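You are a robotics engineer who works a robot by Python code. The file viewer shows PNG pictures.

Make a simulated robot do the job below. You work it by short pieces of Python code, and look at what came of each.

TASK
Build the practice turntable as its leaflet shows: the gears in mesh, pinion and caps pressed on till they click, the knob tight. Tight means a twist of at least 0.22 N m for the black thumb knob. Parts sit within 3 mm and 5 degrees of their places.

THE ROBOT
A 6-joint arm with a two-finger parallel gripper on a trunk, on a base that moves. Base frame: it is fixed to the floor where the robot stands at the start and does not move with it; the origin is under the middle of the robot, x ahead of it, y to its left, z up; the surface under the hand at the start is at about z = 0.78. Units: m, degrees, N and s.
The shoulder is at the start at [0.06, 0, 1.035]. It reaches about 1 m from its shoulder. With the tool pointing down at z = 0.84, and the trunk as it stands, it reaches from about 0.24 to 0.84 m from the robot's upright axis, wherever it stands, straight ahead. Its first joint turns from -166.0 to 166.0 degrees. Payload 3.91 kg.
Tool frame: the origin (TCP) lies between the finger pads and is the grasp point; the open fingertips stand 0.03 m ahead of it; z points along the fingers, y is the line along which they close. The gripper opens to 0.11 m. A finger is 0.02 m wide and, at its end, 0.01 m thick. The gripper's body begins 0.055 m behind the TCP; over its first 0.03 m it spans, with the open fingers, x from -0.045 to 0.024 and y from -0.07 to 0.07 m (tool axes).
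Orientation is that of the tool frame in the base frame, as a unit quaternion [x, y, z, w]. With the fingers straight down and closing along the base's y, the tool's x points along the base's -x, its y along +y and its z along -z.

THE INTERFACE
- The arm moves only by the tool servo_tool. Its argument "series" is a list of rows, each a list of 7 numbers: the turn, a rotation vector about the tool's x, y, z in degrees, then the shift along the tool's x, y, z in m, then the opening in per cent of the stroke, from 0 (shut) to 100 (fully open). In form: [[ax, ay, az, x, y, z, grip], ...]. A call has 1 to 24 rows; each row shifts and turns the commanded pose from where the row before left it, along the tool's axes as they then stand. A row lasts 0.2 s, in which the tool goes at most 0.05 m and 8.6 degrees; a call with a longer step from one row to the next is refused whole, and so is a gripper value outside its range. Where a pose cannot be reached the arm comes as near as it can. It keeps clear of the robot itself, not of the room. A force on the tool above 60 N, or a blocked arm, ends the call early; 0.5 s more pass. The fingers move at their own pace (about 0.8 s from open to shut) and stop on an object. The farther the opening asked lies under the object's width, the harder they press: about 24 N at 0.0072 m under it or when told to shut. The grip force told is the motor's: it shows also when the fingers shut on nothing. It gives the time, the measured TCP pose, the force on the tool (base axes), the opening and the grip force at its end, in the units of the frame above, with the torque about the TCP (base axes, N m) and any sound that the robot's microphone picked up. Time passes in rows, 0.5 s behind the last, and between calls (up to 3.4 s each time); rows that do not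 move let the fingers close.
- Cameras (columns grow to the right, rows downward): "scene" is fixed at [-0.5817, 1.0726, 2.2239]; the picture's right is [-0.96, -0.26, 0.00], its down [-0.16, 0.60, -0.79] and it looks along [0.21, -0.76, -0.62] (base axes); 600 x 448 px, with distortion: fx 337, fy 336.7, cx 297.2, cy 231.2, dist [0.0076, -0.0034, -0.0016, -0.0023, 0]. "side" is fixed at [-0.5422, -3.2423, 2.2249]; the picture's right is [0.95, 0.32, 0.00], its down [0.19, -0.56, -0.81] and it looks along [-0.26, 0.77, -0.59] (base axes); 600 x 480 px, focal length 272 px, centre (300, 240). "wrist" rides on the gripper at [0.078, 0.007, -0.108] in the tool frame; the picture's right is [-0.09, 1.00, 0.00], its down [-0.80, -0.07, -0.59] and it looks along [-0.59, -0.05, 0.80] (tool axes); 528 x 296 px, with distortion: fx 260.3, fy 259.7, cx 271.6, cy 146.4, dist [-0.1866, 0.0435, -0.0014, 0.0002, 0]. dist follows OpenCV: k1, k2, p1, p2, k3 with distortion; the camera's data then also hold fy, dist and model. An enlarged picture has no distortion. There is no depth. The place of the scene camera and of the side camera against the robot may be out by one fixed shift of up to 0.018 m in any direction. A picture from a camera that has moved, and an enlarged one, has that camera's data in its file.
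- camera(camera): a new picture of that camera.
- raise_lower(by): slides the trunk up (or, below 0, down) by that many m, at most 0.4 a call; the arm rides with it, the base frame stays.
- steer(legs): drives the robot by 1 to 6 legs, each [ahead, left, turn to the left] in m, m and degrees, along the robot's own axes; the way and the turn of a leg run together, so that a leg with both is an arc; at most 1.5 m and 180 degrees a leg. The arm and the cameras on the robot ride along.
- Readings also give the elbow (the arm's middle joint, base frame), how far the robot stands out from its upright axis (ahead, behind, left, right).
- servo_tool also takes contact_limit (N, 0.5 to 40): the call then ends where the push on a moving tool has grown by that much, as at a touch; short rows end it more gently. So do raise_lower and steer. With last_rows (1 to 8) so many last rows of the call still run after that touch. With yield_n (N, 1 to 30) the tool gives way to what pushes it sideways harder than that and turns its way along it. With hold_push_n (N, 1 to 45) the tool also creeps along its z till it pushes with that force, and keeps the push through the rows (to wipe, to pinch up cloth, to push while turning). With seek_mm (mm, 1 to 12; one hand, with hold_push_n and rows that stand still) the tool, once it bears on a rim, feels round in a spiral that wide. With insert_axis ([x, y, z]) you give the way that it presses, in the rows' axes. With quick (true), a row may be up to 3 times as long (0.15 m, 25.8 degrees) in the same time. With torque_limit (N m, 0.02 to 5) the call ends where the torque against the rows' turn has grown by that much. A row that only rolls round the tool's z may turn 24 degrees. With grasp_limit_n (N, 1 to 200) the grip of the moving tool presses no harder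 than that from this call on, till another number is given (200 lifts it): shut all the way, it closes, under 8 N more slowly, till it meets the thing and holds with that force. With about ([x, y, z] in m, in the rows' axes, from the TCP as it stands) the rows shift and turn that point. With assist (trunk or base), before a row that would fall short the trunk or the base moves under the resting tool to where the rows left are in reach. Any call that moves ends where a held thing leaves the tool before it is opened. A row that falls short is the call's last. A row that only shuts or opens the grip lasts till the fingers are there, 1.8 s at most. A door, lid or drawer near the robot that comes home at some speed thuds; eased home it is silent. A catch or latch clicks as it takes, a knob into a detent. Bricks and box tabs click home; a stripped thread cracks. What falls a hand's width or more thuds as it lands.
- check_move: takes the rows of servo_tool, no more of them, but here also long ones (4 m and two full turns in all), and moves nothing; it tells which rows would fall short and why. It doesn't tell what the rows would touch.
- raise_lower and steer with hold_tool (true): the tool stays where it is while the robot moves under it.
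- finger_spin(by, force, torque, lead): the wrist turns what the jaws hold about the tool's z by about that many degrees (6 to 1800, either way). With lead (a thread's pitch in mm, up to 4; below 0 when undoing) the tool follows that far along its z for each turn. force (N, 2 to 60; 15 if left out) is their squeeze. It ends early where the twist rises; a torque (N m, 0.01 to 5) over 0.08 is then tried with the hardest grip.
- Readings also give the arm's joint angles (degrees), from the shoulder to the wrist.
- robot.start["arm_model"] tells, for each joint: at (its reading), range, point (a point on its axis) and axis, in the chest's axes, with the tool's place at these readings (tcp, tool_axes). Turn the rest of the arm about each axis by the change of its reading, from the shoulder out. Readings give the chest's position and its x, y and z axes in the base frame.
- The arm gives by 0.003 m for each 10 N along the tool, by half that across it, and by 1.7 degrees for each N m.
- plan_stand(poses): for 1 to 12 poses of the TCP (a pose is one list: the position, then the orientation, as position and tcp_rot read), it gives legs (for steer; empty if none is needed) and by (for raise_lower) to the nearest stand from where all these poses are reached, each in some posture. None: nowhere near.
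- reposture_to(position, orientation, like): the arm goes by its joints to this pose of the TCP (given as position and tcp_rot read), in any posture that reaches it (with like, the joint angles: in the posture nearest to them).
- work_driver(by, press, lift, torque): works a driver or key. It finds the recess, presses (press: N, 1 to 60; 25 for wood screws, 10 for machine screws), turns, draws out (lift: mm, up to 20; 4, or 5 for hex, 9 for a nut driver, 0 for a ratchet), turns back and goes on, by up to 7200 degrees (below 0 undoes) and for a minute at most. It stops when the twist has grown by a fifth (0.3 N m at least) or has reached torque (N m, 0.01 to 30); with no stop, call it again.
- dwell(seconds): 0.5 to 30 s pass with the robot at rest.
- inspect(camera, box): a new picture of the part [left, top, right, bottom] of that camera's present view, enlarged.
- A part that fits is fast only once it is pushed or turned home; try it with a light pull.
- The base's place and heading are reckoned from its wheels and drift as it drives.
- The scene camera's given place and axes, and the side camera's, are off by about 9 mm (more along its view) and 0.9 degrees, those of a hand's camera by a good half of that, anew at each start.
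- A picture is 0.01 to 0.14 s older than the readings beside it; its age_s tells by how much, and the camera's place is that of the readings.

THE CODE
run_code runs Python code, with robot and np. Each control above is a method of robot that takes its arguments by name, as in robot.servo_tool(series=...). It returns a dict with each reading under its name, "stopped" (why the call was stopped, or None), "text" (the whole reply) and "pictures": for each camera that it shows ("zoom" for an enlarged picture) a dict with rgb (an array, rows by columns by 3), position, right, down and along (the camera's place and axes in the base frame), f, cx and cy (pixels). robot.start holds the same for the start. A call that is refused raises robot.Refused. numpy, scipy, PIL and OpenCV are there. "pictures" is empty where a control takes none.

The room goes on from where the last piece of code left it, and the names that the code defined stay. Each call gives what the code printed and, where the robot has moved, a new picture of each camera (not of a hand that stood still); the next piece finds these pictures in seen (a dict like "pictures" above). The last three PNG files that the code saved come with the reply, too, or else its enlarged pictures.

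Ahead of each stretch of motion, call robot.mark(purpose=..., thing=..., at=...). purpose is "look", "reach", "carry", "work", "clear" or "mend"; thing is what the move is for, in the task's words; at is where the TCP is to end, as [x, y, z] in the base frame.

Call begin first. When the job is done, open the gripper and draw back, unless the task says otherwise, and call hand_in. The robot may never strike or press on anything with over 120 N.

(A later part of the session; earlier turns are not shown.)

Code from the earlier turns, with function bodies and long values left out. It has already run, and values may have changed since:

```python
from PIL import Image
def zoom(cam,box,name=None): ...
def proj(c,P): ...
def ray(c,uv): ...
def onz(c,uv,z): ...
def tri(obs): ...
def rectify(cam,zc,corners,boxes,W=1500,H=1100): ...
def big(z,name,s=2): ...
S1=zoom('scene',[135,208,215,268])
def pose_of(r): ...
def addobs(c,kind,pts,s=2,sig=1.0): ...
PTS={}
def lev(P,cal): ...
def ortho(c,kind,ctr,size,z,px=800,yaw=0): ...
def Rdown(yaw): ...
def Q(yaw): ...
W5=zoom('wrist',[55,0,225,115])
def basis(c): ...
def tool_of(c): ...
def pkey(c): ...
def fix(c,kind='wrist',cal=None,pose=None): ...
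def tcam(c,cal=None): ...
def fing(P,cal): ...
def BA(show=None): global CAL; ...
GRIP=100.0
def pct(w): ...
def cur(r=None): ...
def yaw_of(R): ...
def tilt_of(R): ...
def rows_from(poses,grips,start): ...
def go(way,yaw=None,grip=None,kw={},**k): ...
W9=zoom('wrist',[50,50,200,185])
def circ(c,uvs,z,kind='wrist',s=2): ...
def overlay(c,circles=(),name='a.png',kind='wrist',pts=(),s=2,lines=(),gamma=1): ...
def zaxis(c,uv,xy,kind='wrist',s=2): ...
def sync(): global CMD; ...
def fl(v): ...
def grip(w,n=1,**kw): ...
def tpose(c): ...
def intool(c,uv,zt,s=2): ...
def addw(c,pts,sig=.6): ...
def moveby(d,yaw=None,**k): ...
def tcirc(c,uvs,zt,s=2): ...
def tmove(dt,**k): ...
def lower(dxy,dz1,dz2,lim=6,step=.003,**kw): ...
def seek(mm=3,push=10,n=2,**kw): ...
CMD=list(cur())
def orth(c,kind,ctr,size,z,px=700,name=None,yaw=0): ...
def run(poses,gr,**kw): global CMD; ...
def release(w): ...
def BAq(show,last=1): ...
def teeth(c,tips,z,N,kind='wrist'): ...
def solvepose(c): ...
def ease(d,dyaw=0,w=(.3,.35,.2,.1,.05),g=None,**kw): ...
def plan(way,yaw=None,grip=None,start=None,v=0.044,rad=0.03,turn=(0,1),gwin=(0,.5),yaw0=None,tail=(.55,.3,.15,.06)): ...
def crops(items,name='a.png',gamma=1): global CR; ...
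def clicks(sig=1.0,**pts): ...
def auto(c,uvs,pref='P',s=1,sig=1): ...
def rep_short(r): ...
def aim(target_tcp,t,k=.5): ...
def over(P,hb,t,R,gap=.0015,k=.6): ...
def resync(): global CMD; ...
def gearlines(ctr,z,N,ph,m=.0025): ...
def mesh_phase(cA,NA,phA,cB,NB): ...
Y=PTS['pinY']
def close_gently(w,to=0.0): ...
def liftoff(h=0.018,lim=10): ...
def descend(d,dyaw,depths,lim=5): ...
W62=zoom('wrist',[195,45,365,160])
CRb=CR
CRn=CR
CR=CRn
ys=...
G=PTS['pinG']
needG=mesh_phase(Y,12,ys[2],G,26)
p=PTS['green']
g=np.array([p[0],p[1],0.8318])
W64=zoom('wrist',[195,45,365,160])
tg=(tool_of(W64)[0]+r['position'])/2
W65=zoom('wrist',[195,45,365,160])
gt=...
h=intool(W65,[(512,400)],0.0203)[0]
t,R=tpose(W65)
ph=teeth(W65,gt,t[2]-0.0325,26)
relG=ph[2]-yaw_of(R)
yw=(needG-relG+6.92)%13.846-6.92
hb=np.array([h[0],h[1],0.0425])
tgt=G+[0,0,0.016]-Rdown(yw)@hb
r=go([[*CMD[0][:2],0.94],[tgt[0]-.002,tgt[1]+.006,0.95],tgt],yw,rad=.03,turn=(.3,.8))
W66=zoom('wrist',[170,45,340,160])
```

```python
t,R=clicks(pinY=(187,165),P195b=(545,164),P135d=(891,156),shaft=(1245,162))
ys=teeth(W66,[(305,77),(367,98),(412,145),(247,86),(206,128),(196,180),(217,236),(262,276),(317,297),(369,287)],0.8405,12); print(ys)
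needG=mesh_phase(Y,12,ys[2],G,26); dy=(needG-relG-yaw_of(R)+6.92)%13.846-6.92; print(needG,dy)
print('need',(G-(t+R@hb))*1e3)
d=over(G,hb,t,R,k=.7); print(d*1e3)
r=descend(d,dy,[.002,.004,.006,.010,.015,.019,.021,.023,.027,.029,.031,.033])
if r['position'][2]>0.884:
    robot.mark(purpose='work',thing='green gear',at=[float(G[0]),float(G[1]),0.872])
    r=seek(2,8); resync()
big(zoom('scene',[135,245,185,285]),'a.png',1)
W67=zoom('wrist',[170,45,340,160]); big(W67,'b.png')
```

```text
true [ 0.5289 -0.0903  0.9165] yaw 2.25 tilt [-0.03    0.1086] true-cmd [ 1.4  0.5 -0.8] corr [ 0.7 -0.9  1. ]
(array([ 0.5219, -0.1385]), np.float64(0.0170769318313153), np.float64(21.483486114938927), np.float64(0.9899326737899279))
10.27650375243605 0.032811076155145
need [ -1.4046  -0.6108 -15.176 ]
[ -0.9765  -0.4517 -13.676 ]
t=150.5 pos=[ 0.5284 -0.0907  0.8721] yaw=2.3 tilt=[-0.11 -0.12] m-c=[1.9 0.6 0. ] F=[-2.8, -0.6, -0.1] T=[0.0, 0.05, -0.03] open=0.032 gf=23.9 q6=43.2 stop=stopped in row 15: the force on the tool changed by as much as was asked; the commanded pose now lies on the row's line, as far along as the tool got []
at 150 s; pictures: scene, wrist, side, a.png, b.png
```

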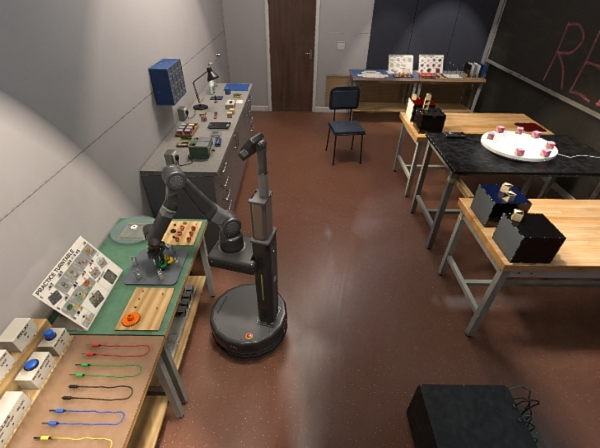

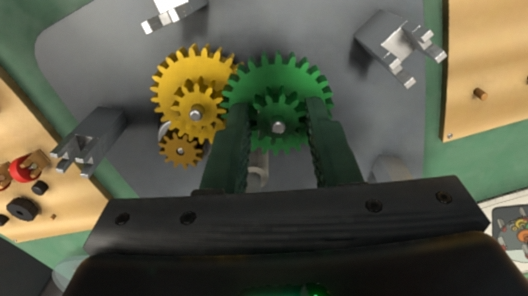

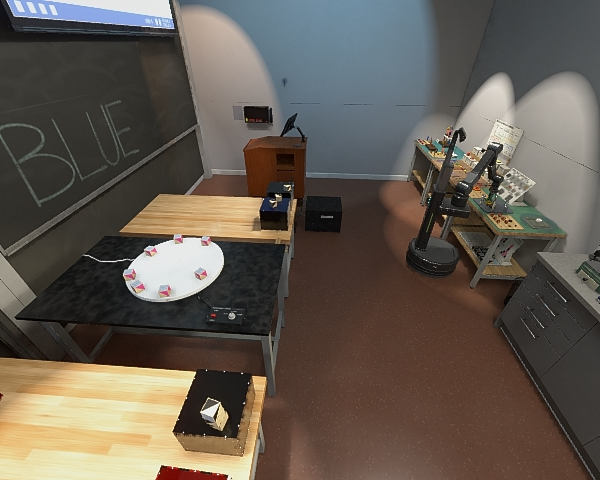

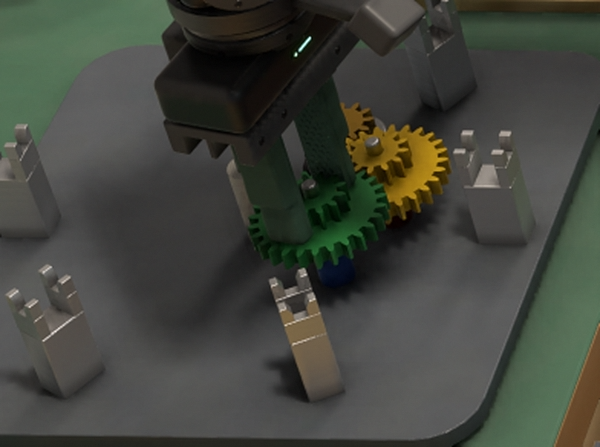

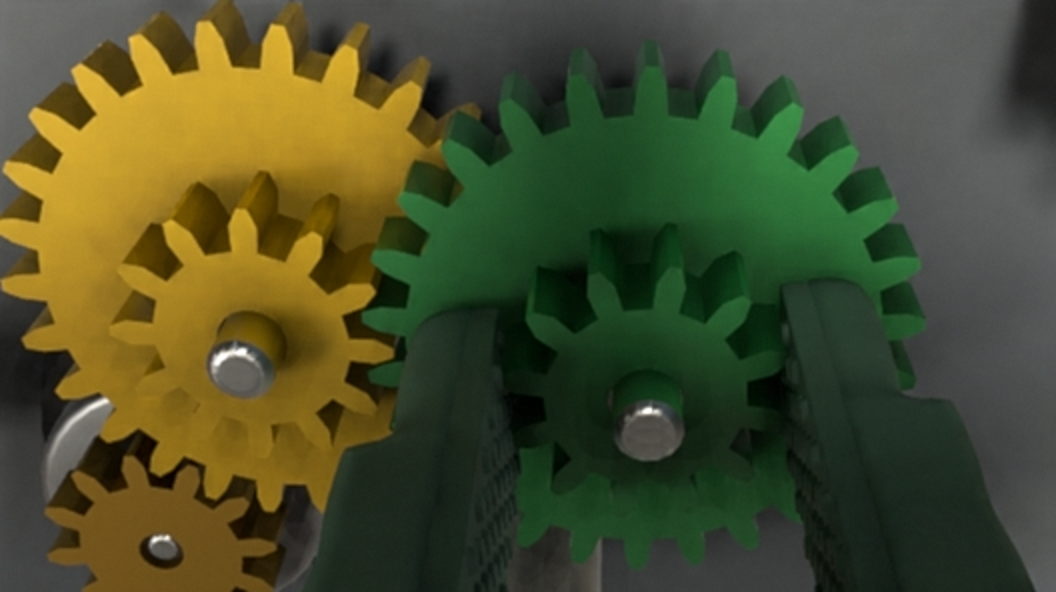

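```python
EU=np.array([np.cos(np.radians(15)),np.sin(np.radians(15)),0]); EV=np.array([-EU[1],EU[0],0])
def uv(P): return np.round(np.array([P@EU,P@EV,P[2]])*1e3,1)
for n in ('cap1','cap2','knob','washer','A1','A2','A3','A4','pinC'): print(n,PTS[n],uv(PTS[n]))
sc=fix(S1,'scene')
E=dict(R1=[(S1,'scene',(622,475)),(W9,'wrist',(742,171)),(W5,'wrist',(718,200))],
       R4=[(S1,'scene',(793,476)),(W9,'wrist',(378,207))],
       R5=[(S1,'scene',(827,391)),(W9,'wrist',(524,437)),(W5,'wrist',(487,58))],
       R2=[(S1,'scene',(660,390)),(W5,'wrist',(607,252))],
       R3=[(S1,'scene',(697,308)),(W5,'wrist',(494,299))],
       R6=[(S1,'scene',(861,311)),(W5,'wrist',(366,117))])
for n,o in E.items():
    P,res=tri([(fix(c,k),np.array(u)/2) for c,k,u in o]); print(n,P,uv(P),res)
im=np.concatenate([ortho(W9,'wrist',[0.59,-0.37],.07,.808,500,15),ortho(W5,'wrist',[0.61,-0.39],.14,.80,500,15)],1); Image.fromarray(im).save('a.png')
```

```text
cap1 [ 0.6335 -0.3785  0.7971] [ 513.9 -529.5  797.1]
cap2 [ 0.6985 -0.4974  0.7982] [ 546.  -661.3  798.2]
knob [ 0.6681 -0.4284  0.8055] [ 534.5 -586.7  805.5]
washer [ 0.6392 -0.5318  0.8019] [ 479.8 -679.1  801.9]
A1 [ 0.6964 -0.2914  0.7887] [ 597.2 -461.7  788.7]
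A2 [ 0.4835 -0.3489  0.7887] [ 376.8 -462.2  788.7]
A3 [ 0.7608 -0.5289  0.7887] [ 598.  -707.8  788.7]
A4 [ 0.5476 -0.586   0.7887] [ 377.2 -707.8  788.7]
pinC [ 0.5807 -0.1107  0.9066] [ 532.2 -257.2  906.6]
R1 [ 0.5884 -0.343   0.8081] [ 479.6 -483.7  808.1] [array([ 0.2, -1.1]), array([3. , 4.9]), array([ 2.7, -2. ])]
R4 [ 0.5154 -0.3608  0.8094] [ 404.5 -481.9  809.4] [array([-0.,  0.]), array([-0.,  0.])]
R5 [ 0.5316 -0.4185  0.8088] [ 405.2 -541.9  808.8] [array([-0. ,  0.1]), array([0.5, 1.6]), array([ 0.7, -0.5])]
R2 [ 0.6062 -0.4024  0.8049] [ 481.4 -545.6  804.9] [array([-0.,  0.]), array([-0., -0.])]
R3 [ 0.6209 -0.4597  0.8058] [ 480.8 -604.8  805.8] [array([ 0.4, -0.3]), array([0.5, 0.2])]
R6 [ 0.5476 -0.4778  0.8071] [ 405.3 -603.3  807.1] [array([ 0.5, -0.5]), array([1. , 0.3])]
at 150 s; pictures: a.png
```

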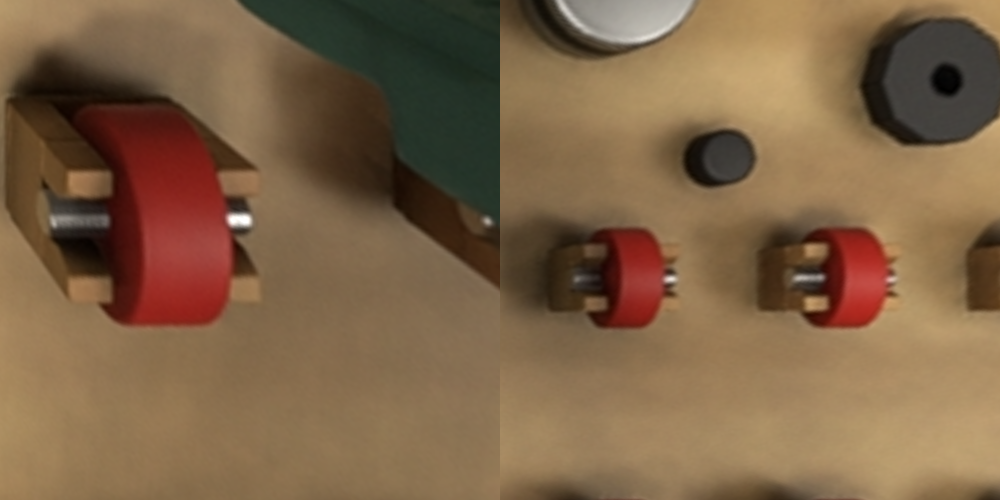

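```python
robot.mark(purpose='clear',thing='green gear',at=[0.528,-0.091,0.94])
r=grip(0.042)
W68=zoom('wrist',[195,45,365,160])
p=PTS['cap1']; tgt=[p[0],p[1],0.842]
robot.mark(purpose='reach',thing='cap',at=fl(tgt))
r=go([[*CMD[0][:2],0.955],[p[0]-.002,p[1]+.006,0.93],tgt],15,0.026,turn=(.3,.9),gwin=(.3,1),rad=.035)
W69=zoom('wrist',[195,45,365,160]); overlay(W69,name='b.png',gamma=.6); crops(['knob','A1','A2','cap2'],gamma=.6)
```

```text
t=151.3 pos=[ 0.5295 -0.0914  0.8712] yaw=2.2 tilt=[0.23 0.12] m-c=[ 3.  -0.1 -0.9] F=[-0.6, 1.4, -0.1] T=[0.06, 0.0, 0.01] open=0.0419 gf=0.0 q6=43.7 stop=None ['mean force: [-1.09, 0.44, 0.61]']
t=155.4 pos=[ 0.6369 -0.3772  0.8416] yaw=14.9 tilt=[0.11 0.01] m-c=[ 3.4  1.3 -0.4] F=[-0.3, 0.2, -0.1] T=[0.0, 0.0, 0.02] open=0.0262 gf=0.0 q6=-11.3 stop=None []
A2 out of view
at 155 s; pictures: scene, wrist, side, b.png, a.png
```

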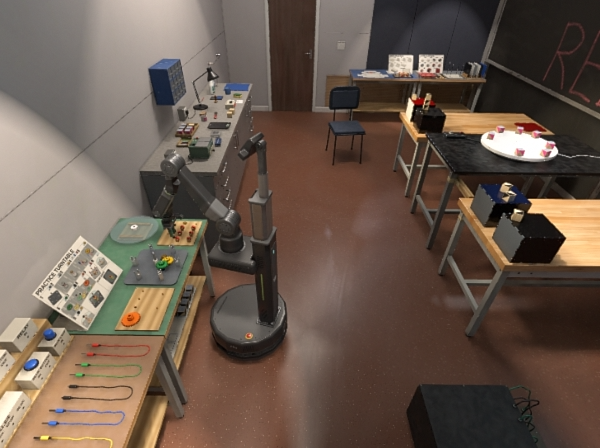

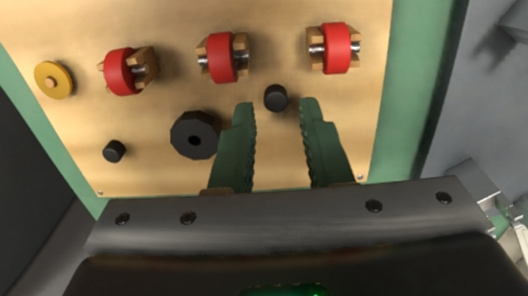

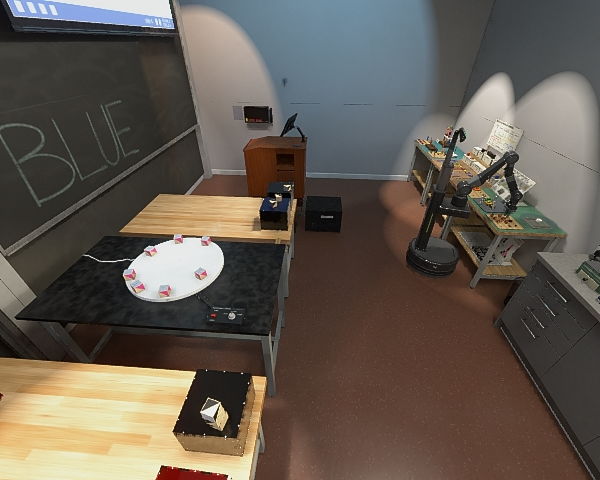

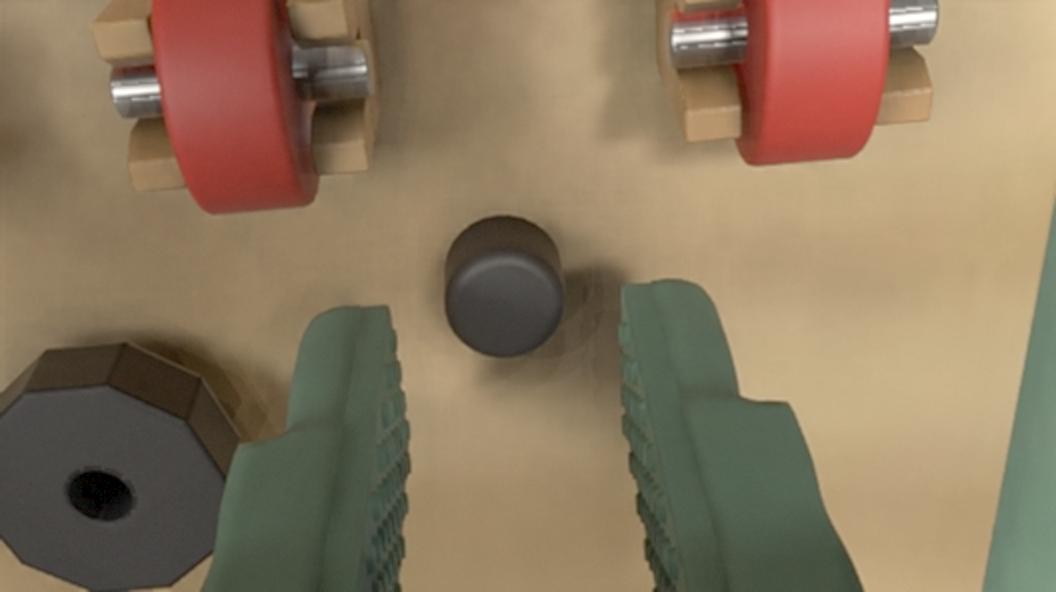

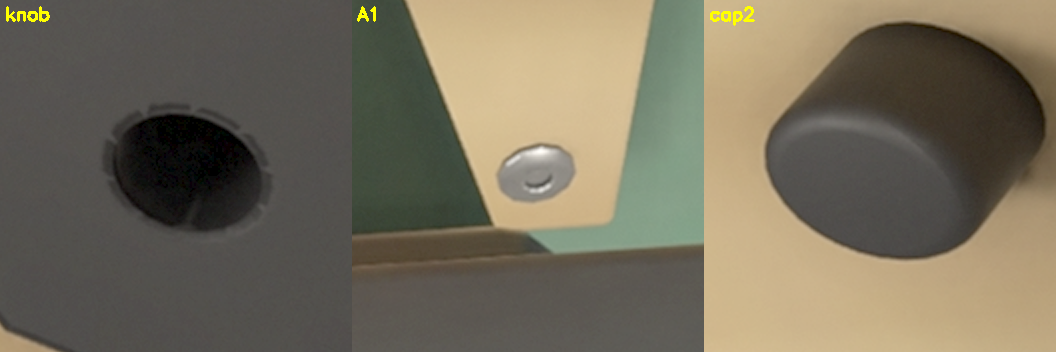

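```python
CMD[0]=CMD[0]+[0.0022,0.0005,-0.0004]
addw(W69,dict(cap1=(505,306)))
t,R=clicks(knob=(187,169),A1=(537,174),cap2=(866,187))
WR1=zoom('wrist',[290,15,378,80]); WR2=zoom('wrist',[180,25,268,90]); WR3=zoom('wrist',[85,35,173,100])
BAq(['cap1','cap2','knob','washer']); t,R=tpose(W69)
p=PTS['cap1']
print(circ(W69,[(445,298),(565,298),(505,357),(462,340),(548,340)],p[2]-.001)[:2], circ(W69,[(447,255),(470,226),(503,215),(540,228),(560,258)],0.788)[:2])
g=np.array([p[0],p[1],0.8212])
robot.mark(purpose='reach',thing='cap',at=fl(g))
r=ease(aim(g,t,.4))
r=close_gently(0.015,0.003)
W70=zoom('wrist',[230,85,330,150]); overlay(W70,name='a.png',gamma=.6); tg=(tool_of(W70)[0]+r['position'])/2; print(tg)
```

```text
true [ 0.6353 -0.378   0.8416] yaw 15.41 tilt [-0.0014  0.5347] true-cmd [-0.4  0.   0. ] corr [ 0.7 -1.1 -0.9]
wrist mount (tool mm) [-0.0669 -5.0945  1.6298] [0.0541 0.3877 0.329 ] sd [0.2673 0.4815 0.7403] [0.083  0.0709 0.0638] cost 59.2
cap1 [ 0.6334 -0.3776  0.7986] sd [0.5 0.4 1.1] sc1.1 wr1.2 wr0.6 wr0.3
cap2 [ 0.6987 -0.4979  0.7989] sd [0.7 0.8 1.1] sc0.7 si0.5 wr1.7 wr0.9 wr0.6
knob [ 0.6675 -0.4278  0.8055] sd [0.5 0.5 1. ] sc0.9 si2.1 wr0.4 wr0.6 wr0.5
washer [ 0.6391 -0.5317  0.8021] sd [0.5 0.6 1.1] sc0.6 si0.9 wr0.7 wr0.5 wr0.1 wr0.1 wr0.2

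(array([ 0.6336, -0.3775]), np.float64(0.007860526076978475)) (array([ 0.6335, -0.3776]), np.float64(0.007944050725561265))
t=156.7 pos=[ 0.6335 -0.3785  0.8209] yaw=14.9 tilt=[0.11 0.01] m-c=[-0.2 -0.5 -0.1] F=[-0.8, 0.0, 1.6] T=[-0.01, 0.04, 0.0] open=0.0262 gf=0.1 q6=-11.4 stop=None []
t=158.3 pos=[ 0.6338 -0.3782  0.8211] yaw=14.9 tilt=[-0.24  0.08] m-c=[ 0.1 -0.2  0.1] F=[-0.1, 0.5, 1.8] T=[-0.03, 0.01, -0.03] open=0.0147 gf=24.4 q6=-11.3 stop=None ['mean force: [-0.07, -0.08, 0.64]']
[ 0.6335 -0.3782  0.821 ]
at 158 s; pictures: scene, wrist, side, a.png
```

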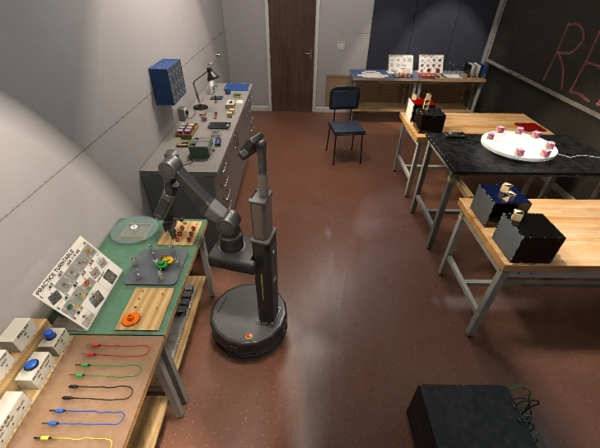

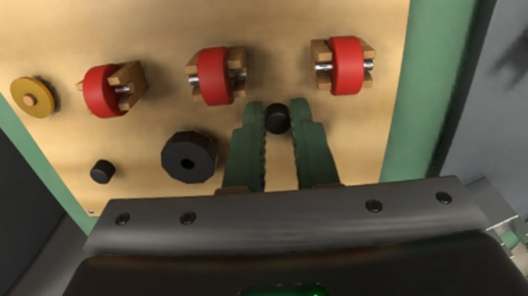

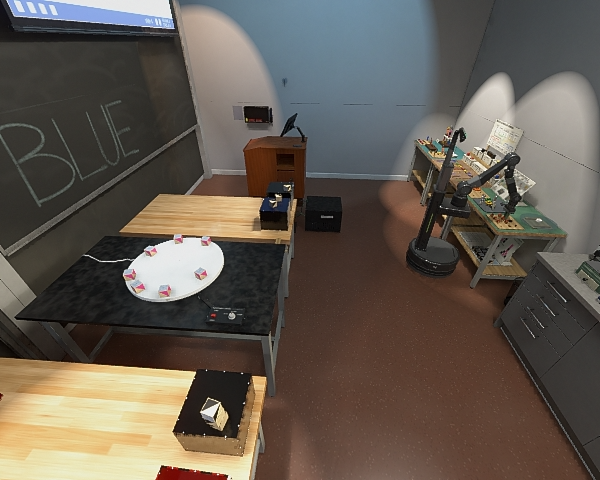

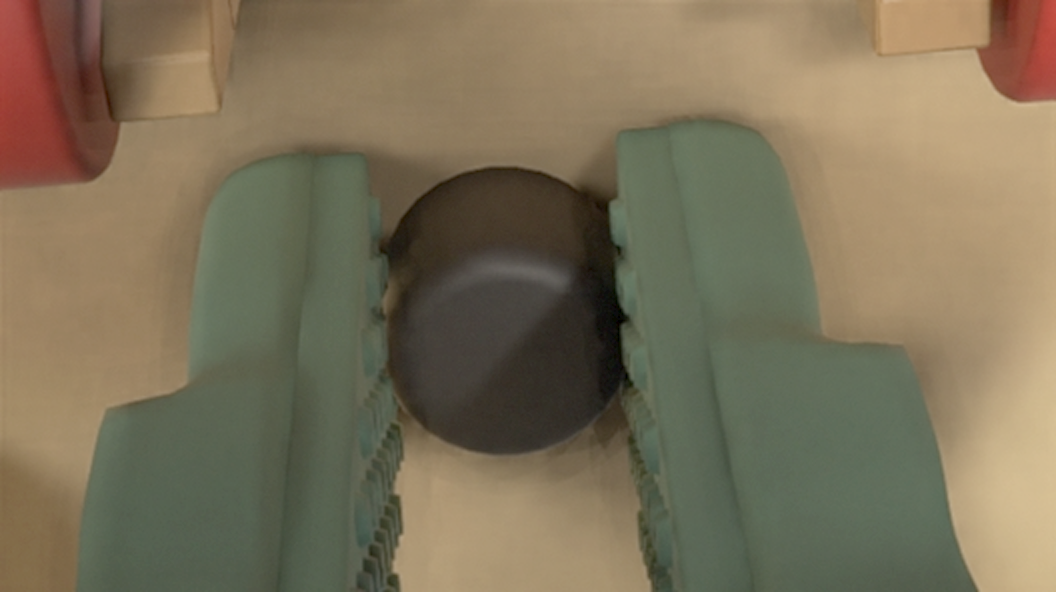

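```python
WR4=zoom('wrist',[300,28,388,100]); WR5=zoom('wrist',[172,35,260,110]); WR6=zoom('wrist',[70,50,158,125])
crops(['knob','cap2','washer'],'d.png',gamma=.6); CRb=CR
tgt=Y+[0,0,0.033+0.020]
robot.mark(purpose='carry',thing='cap',at=[float(Y[0]),float(Y[1]),0.874])
r=liftoff(0.010)
assert not r['stopped'] and r['opening']>0.012
r=go([[*CMD[0][:2],0.925],[tgt[0]+.002,tgt[1]-.006,0.93],tgt],15,rad=.03)
assert r['opening']>0.012
W71=zoom('wrist',[230,75,330,150]); overlay(W71,name='b.png',gamma=.6); crops(['pinY','pinG','P195b','P195d'])
```

```text
t=159.6 pos=[ 0.6341 -0.379   0.83  ] yaw=14.9 tilt=[-0.24  0.08] m-c=[ 0.4 -1.  -1. ] F=[-0.5, 0.3, -0.2] T=[0.01, 0.0, -0.01] open=0.0147 gf=23.9 q6=-11.4 stop=None []
t=162.9 pos=[ 0.5221 -0.1396  0.8996] yaw=14.9 tilt=[-0.23 -0.03] m-c=[ 0.1 -1.  -1. ] F=[-0.8, 0.3, 0.5] T=[0.0, 0.03, 0.0] open=0.0147 gf=23.6 q6=26.3 stop=None []
at 163 s; pictures: scene, wrist, side, d.png, b.png, a.png
```

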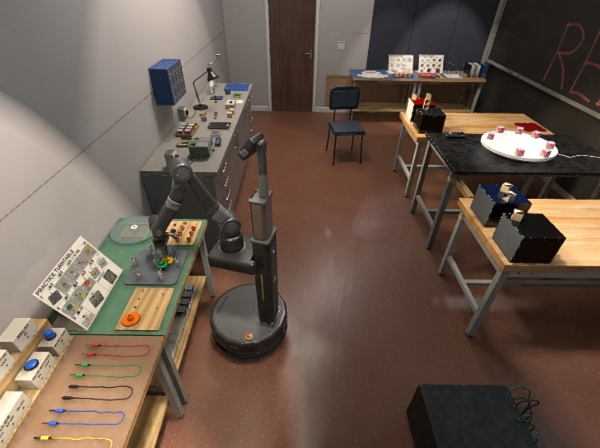

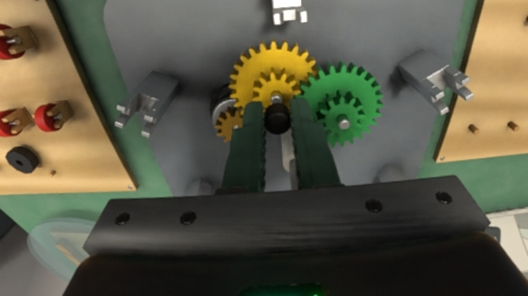

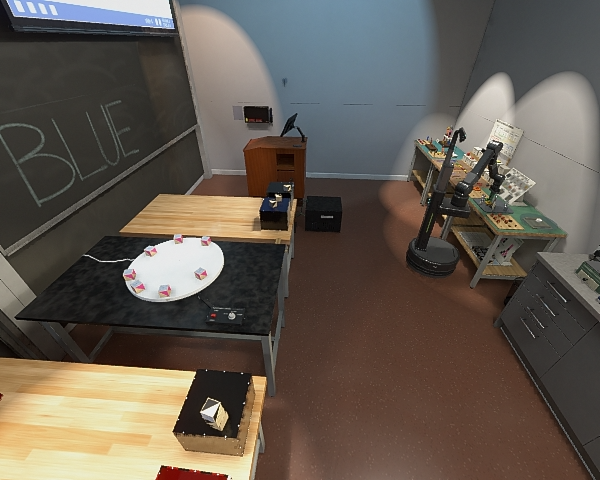

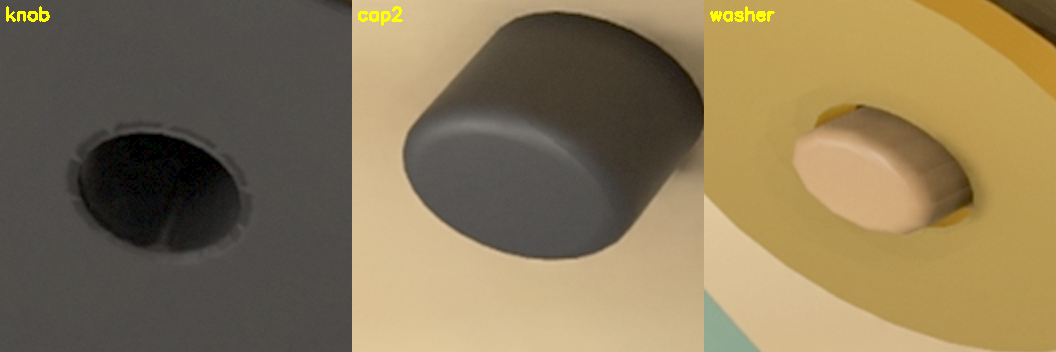

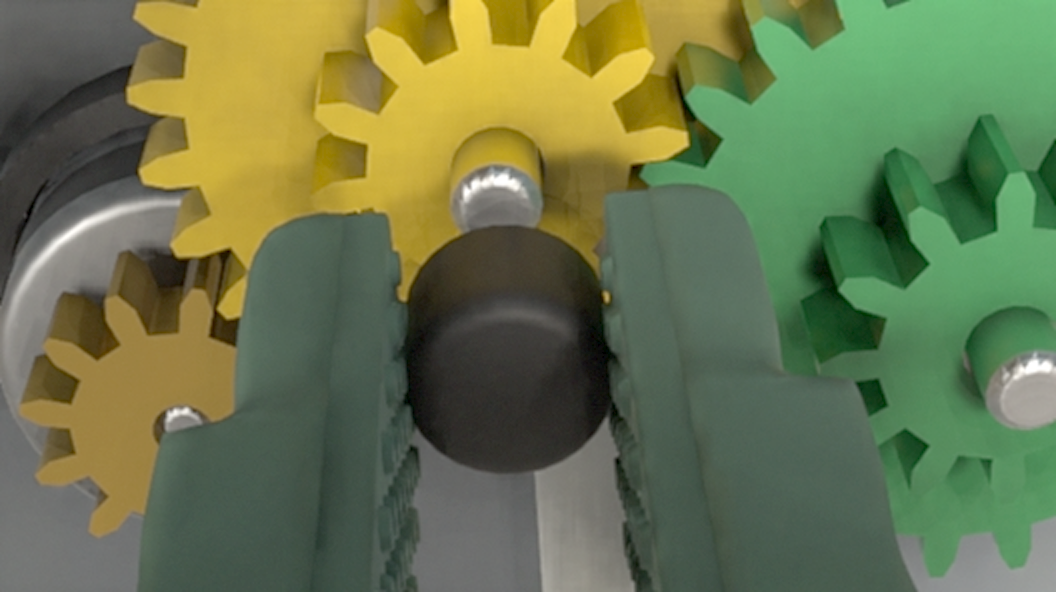

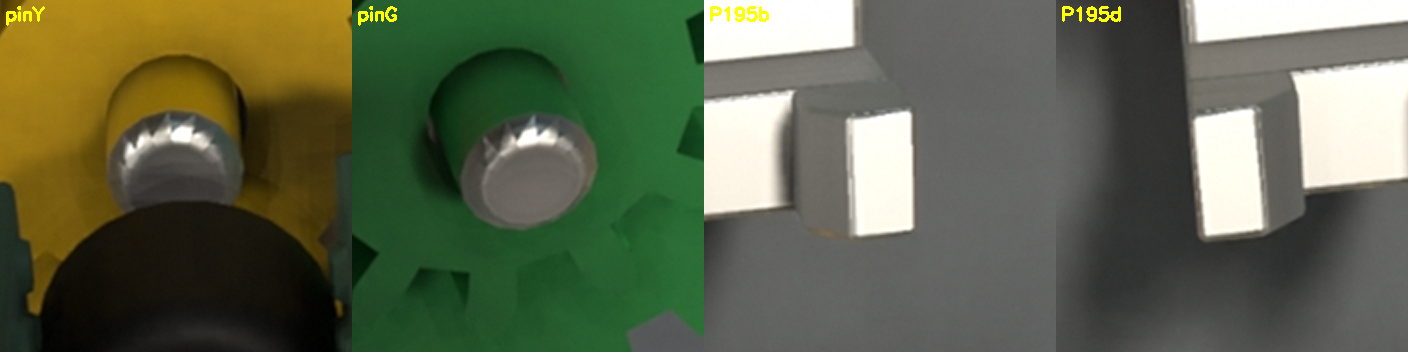

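```python
CRn=CR; CR=CRb; _=clicks(knob=(159,191),cap2=(512,190),washer=(854,187)); CR=CRn
t,R=clicks(pinY=(176,180),pinG=(531,179),P195b=(882,173),P195d=(1229,172))
cb=tcirc(W71,[(410,300),(440,250),(505,226),(570,247),(603,297)],0.033)[:2]; ct=tcirc(W71,[(415,420),(455,461),(510,473),(565,458),(603,415)],0.0235)[:2]; print(cb,ct)
hb=np.array([*(ct[0]*.5+cb[0]*.5)/1e3,0.033]); print('need',(Y-(t+R@hb))*1e3)
d=over(Y,hb,t,R,gap=.002,k=.7)
robot.mark(purpose='work',thing='cap',at=[float(Y[0]),float(Y[1]),0.874])
r=ease(d,w=(.3,.3,.25,.15))
r=seek(2.5,20); resync()
W72=zoom('wrist',[230,75,330,150]); overlay(W72,name='b.png',gamma=.6); big(zoom('scene',[140,250,180,280]),'a.png',1)
```

```text
true [ 0.633  -0.3775  0.8198] yaw 15.09 tilt [-0.1384  0.1674] true-cmd [ 111.  -238.9  -80.8] corr [-0.1  0.7 -1.1]
true [ 0.5204 -0.1387  0.8999] yaw 15.06 tilt [-0.1655  0.1039] true-cmd [-1.6 -0.1 -0.8] corr [ 0.3  0.2 -0.8]
(array([-1.4 , -0.01]), np.float64(7.73)) (array([-2.53, -0.16]), np.float64(7.61))
need [ -0.2304  -0.4277 -19.2283]
t=164.2 pos=[ 0.5219 -0.1397  0.8819] yaw=14.9 tilt=[-0.23 -0.03] m-c=[ 0.6 -0.6 -1.5] F=[0.2, -0.5, -0.2] T=[0.0, 0.05, 0.01] open=0.0147 gf=24.0 q6=26.3 stop=None []
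t=171.8 pos=[ 0.5224 -0.1389  0.8722] yaw=15.1 tilt=[ 0.45 -0.75] m-c=[0.  0.  0.5] F=[-0.9, -2.2, 1.8] T=[0.1, 0.05, 0.01] open=0.0147 gf=23.9 q6=28.2 stop=stopped in row 2: it sank and bears again, or is held from two sides; the commanded pose is now the measured one ['mean force: [0.72, 0.6, 7.53]', 'the tool went since the first touch: [0.0, 0.0007, -0.0018]', 'heard: snap']
at 172 s; pictures: scene, wrist, side, b.png, a.png
```

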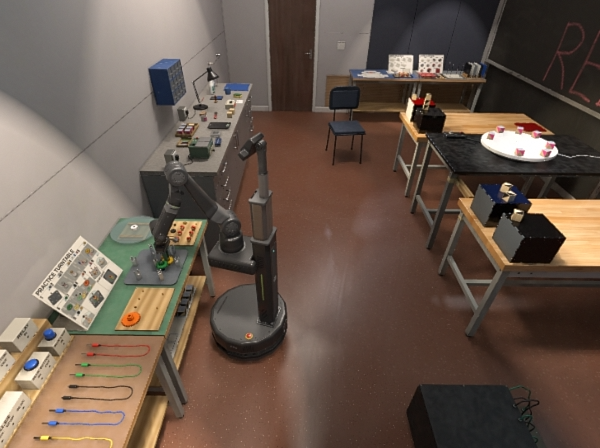

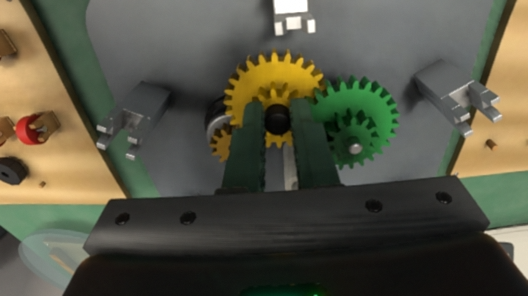

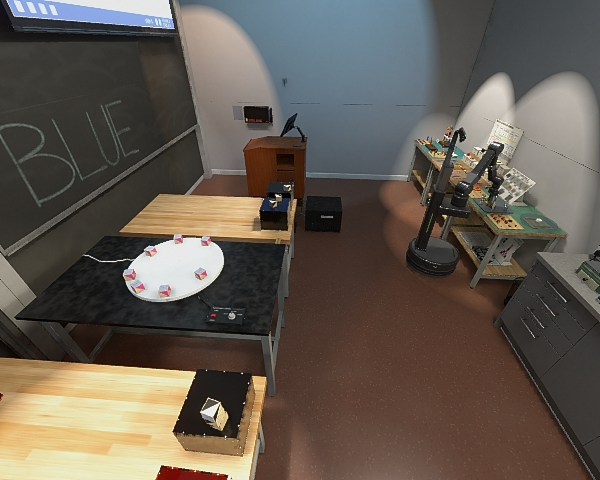

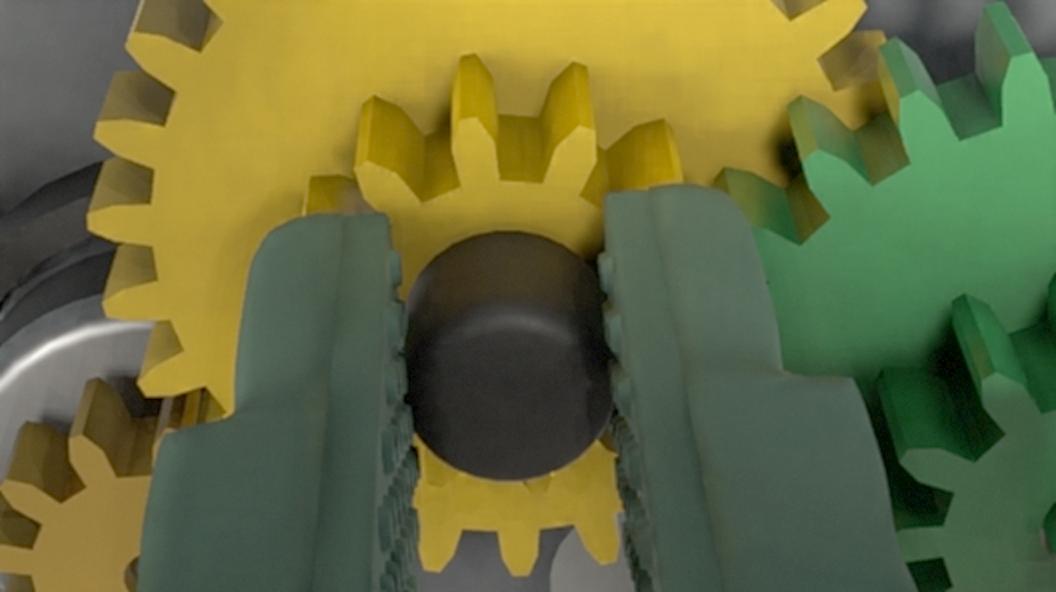

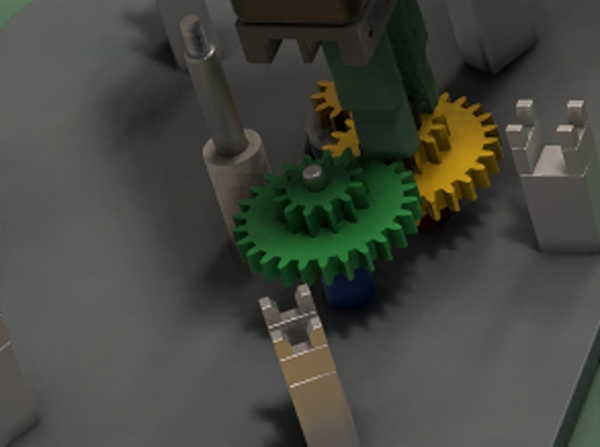

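```python
def pull(h=0.0016):
    p=CMD[0].copy()
    return run([(p+[0,0,h*k],CMD[1]) for k in(.5,1,1,1)],[GRIP]*4)
r=pull()
W73=zoom('wrist',[230,75,330,150]); overlay(W73,name='b.png',gamma=.6,s=1)
```

```text
t=172.6 pos=[ 0.5225 -0.1389  0.8722] yaw=14.9 tilt=[ 0.33 -0.77] m-c=[ 1.2  0.2 -2.3] F=[-3.9, 0.8, -0.3] T=[0.1, 0.1, -0.03] open=0.0147 gf=24.9 q6=27.9 stop=None ['mean force: [-4.09, 0.45, -1.24]']
at 173 s; pictures: scene, wrist, side, b.png
```

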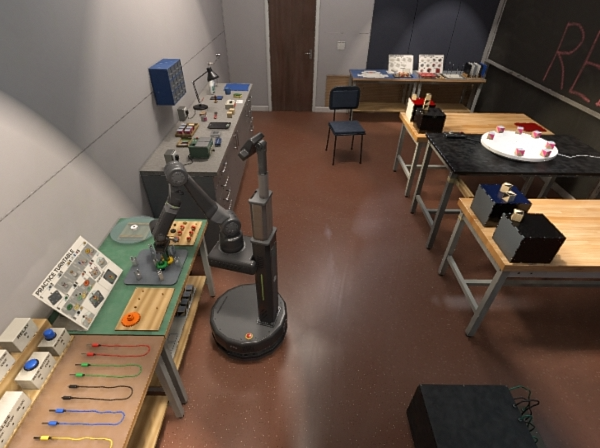

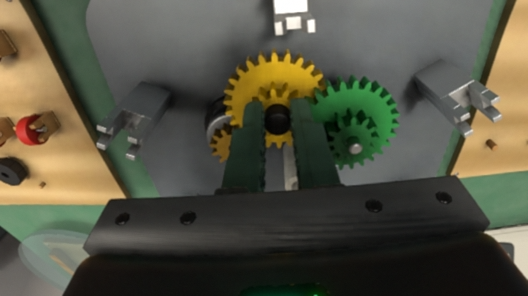

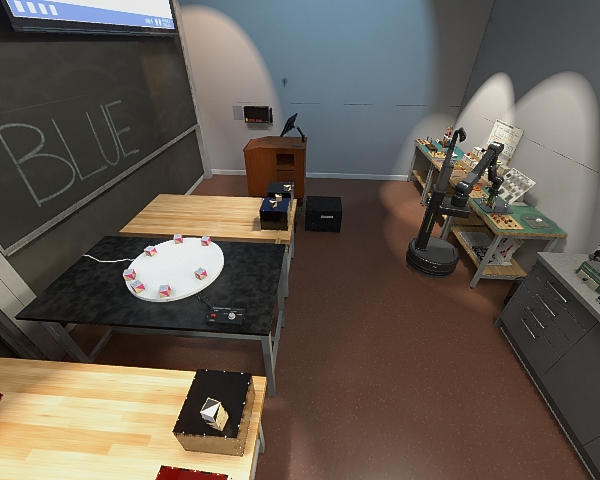

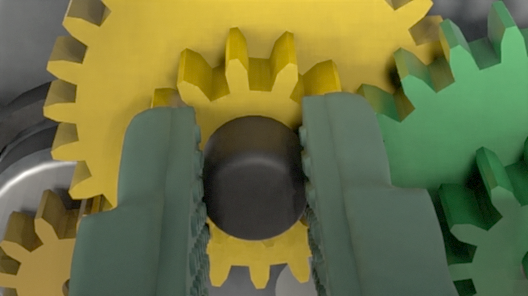

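```python
robot.mark(purpose='clear',thing='cap',at=[0.522,-0.139,0.92])
r=grip(0.026)
p=PTS['cap2']; tgt=[p[0],p[1],0.842]
robot.mark(purpose='reach',thing='second cap',at=fl(tgt))
r=go([[*CMD[0][:2],0.93],[p[0]-.003,p[1]+.006,0.915],tgt],15,rad=.03)
W74=zoom('wrist',[215,65,345,150]); overlay(W74,name='b.png',gamma=.6); crops(['knob','washer','A3'],gamma=.6)
```

```text
t=173.8 pos=[ 0.5231 -0.1397  0.8712] yaw=14.9 tilt=[ 0.19 -0.55] m-c=[ 1.8 -0.6 -3.3] F=[-0.3, 0.2, 1.1] T=[0.03, 0.05, 0.02] open=0.0258 gf=0.0 q6=27.5 stop=None ['mean force: [-1.34, 0.27, 1.59]']
t=177.9 pos=[ 0.7002 -0.4974  0.8413] yaw=14.9 tilt=[0.21 0.14] m-c=[ 1.5  0.5 -0.7] F=[0.4, -0.1, 0.3] T=[-0.02, -0.01, 0.02] open=0.0257 gf=0.0 q6=-25.4 stop=None []
washer out of view
at 178 s; pictures: scene, wrist, side, b.png, a.png
```

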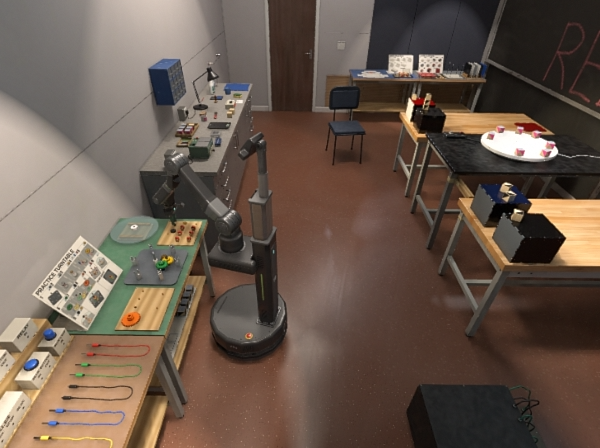

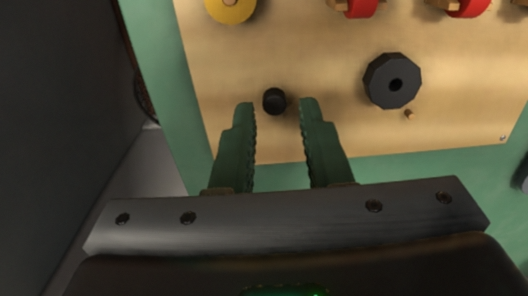

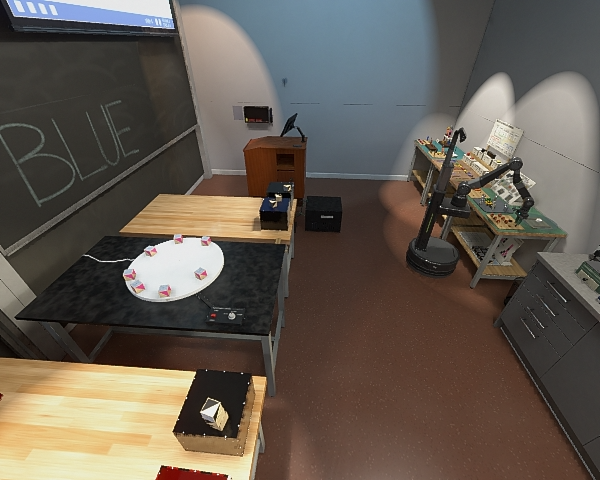

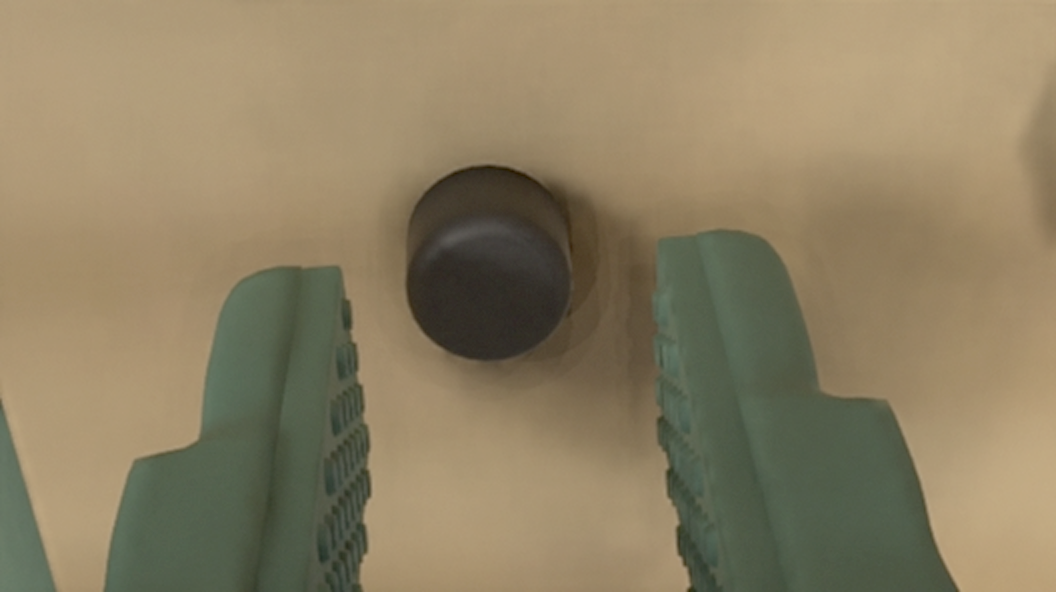

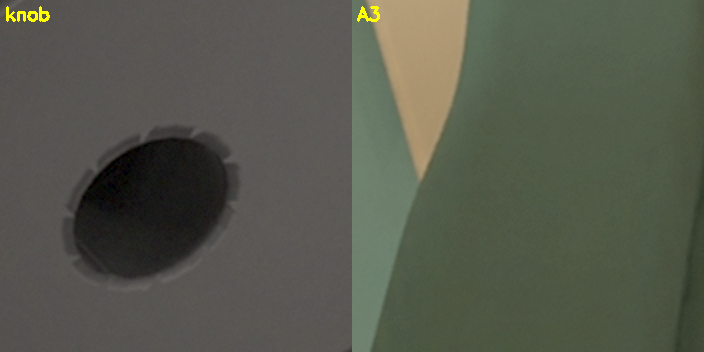

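```python
addw(W74,dict(cap2=(489,291)))
t,R=clicks(knob=(151,208))
WK=zoom('wrist',[345,45,440,120])
p=PTS['cap2']; print(circ(W74,[(406,280),(572,280),(489,361),(430,337),(548,337)],p[2]-.001)[:2],p)
g=np.array([p[0],p[1],0.8212])
robot.mark(purpose='reach',thing='second cap',at=fl(g))
r=ease(aim(g,t,.6))
r=close_gently(0.015,0.003)
assert not r['stopped'] and r['opening']>0.012
tg=(tool_of(zoom('wrist',[230,85,330,150]))[0]+r['position'])/2; print(tg)
tgt=G+[0,0,0.033+0.020]
robot.mark(purpose='carry',thing='second cap',at=[float(G[0]),float(G[1]),0.884])
r=liftoff(0.010)
assert not r['stopped'] and r['opening']>0.012
r=go([[*CMD[0][:2],0.93],[0.535,-0.18,0.94],[tgt[0],tgt[1]-.004,0.94],tgt],15,rad=.03)
assert r['opening']>0.012
W75=zoom('wrist',[230,75,330,150]); overlay(W75,name='b.png',gamma=.6); crops(['pinG','P195b','P135d','shaft'])
```

```text
true [ 0.6971 -0.4969  0.8428] yaw 15.15 tilt [0.3006 0.2242] true-cmd [-1.6  1.   0.8] corr [-1.9  0.6  0.2]
(array([ 0.6989, -0.4978]), np.float64(0.007969820287983943)) [ 0.6987 -0.4979  0.7989]
t=179.1 pos=[ 0.702  -0.4986  0.8199] yaw=14.9 tilt=[0.33 0.16] m-c=[ 2.3 -0.2 -0.8] F=[0.4, 0.5, 3.3] T=[-0.02, 0.03, -0.01] open=0.0257 gf=0.1 q6=-25.4 stop=None []
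t=180.9 pos=[ 0.7022 -0.4987  0.8198] yaw=14.9 tilt=[-0.01  0.11] m-c=[ 2.5 -0.3 -0.9] F=[0.2, -0.6, 1.6] T=[-0.09, -0.04, 0.01] open=0.0149 gf=23.8 q6=-25.0 stop=None ['mean force: [-0.84, 0.02, 2.47]']
[ 0.7013 -0.4988  0.8202]
t=182.1 pos=[ 0.7008 -0.4982  0.8287] yaw=14.9 tilt=[-0.01  0.11] m-c=[ 1.1  0.2 -2. ] F=[0.7, -0.6, -0.1] T=[0.02, -0.01, 0.01] open=0.0149 gf=24.1 q6=-25.2 stop=None []
t=186.6 pos=[ 0.529  -0.0894  0.9133] yaw=14.9 tilt=[0. 0.] m-c=[2.7 1.5 1.5] F=[-0.5, -0.2, 0.3] T=[0.01, -0.02, -0.01] open=0.0149 gf=23.9 q6=30.8 stop=None []
P195b out of view
at 187 s; pictures: scene, wrist, side, b.png, a.png
```

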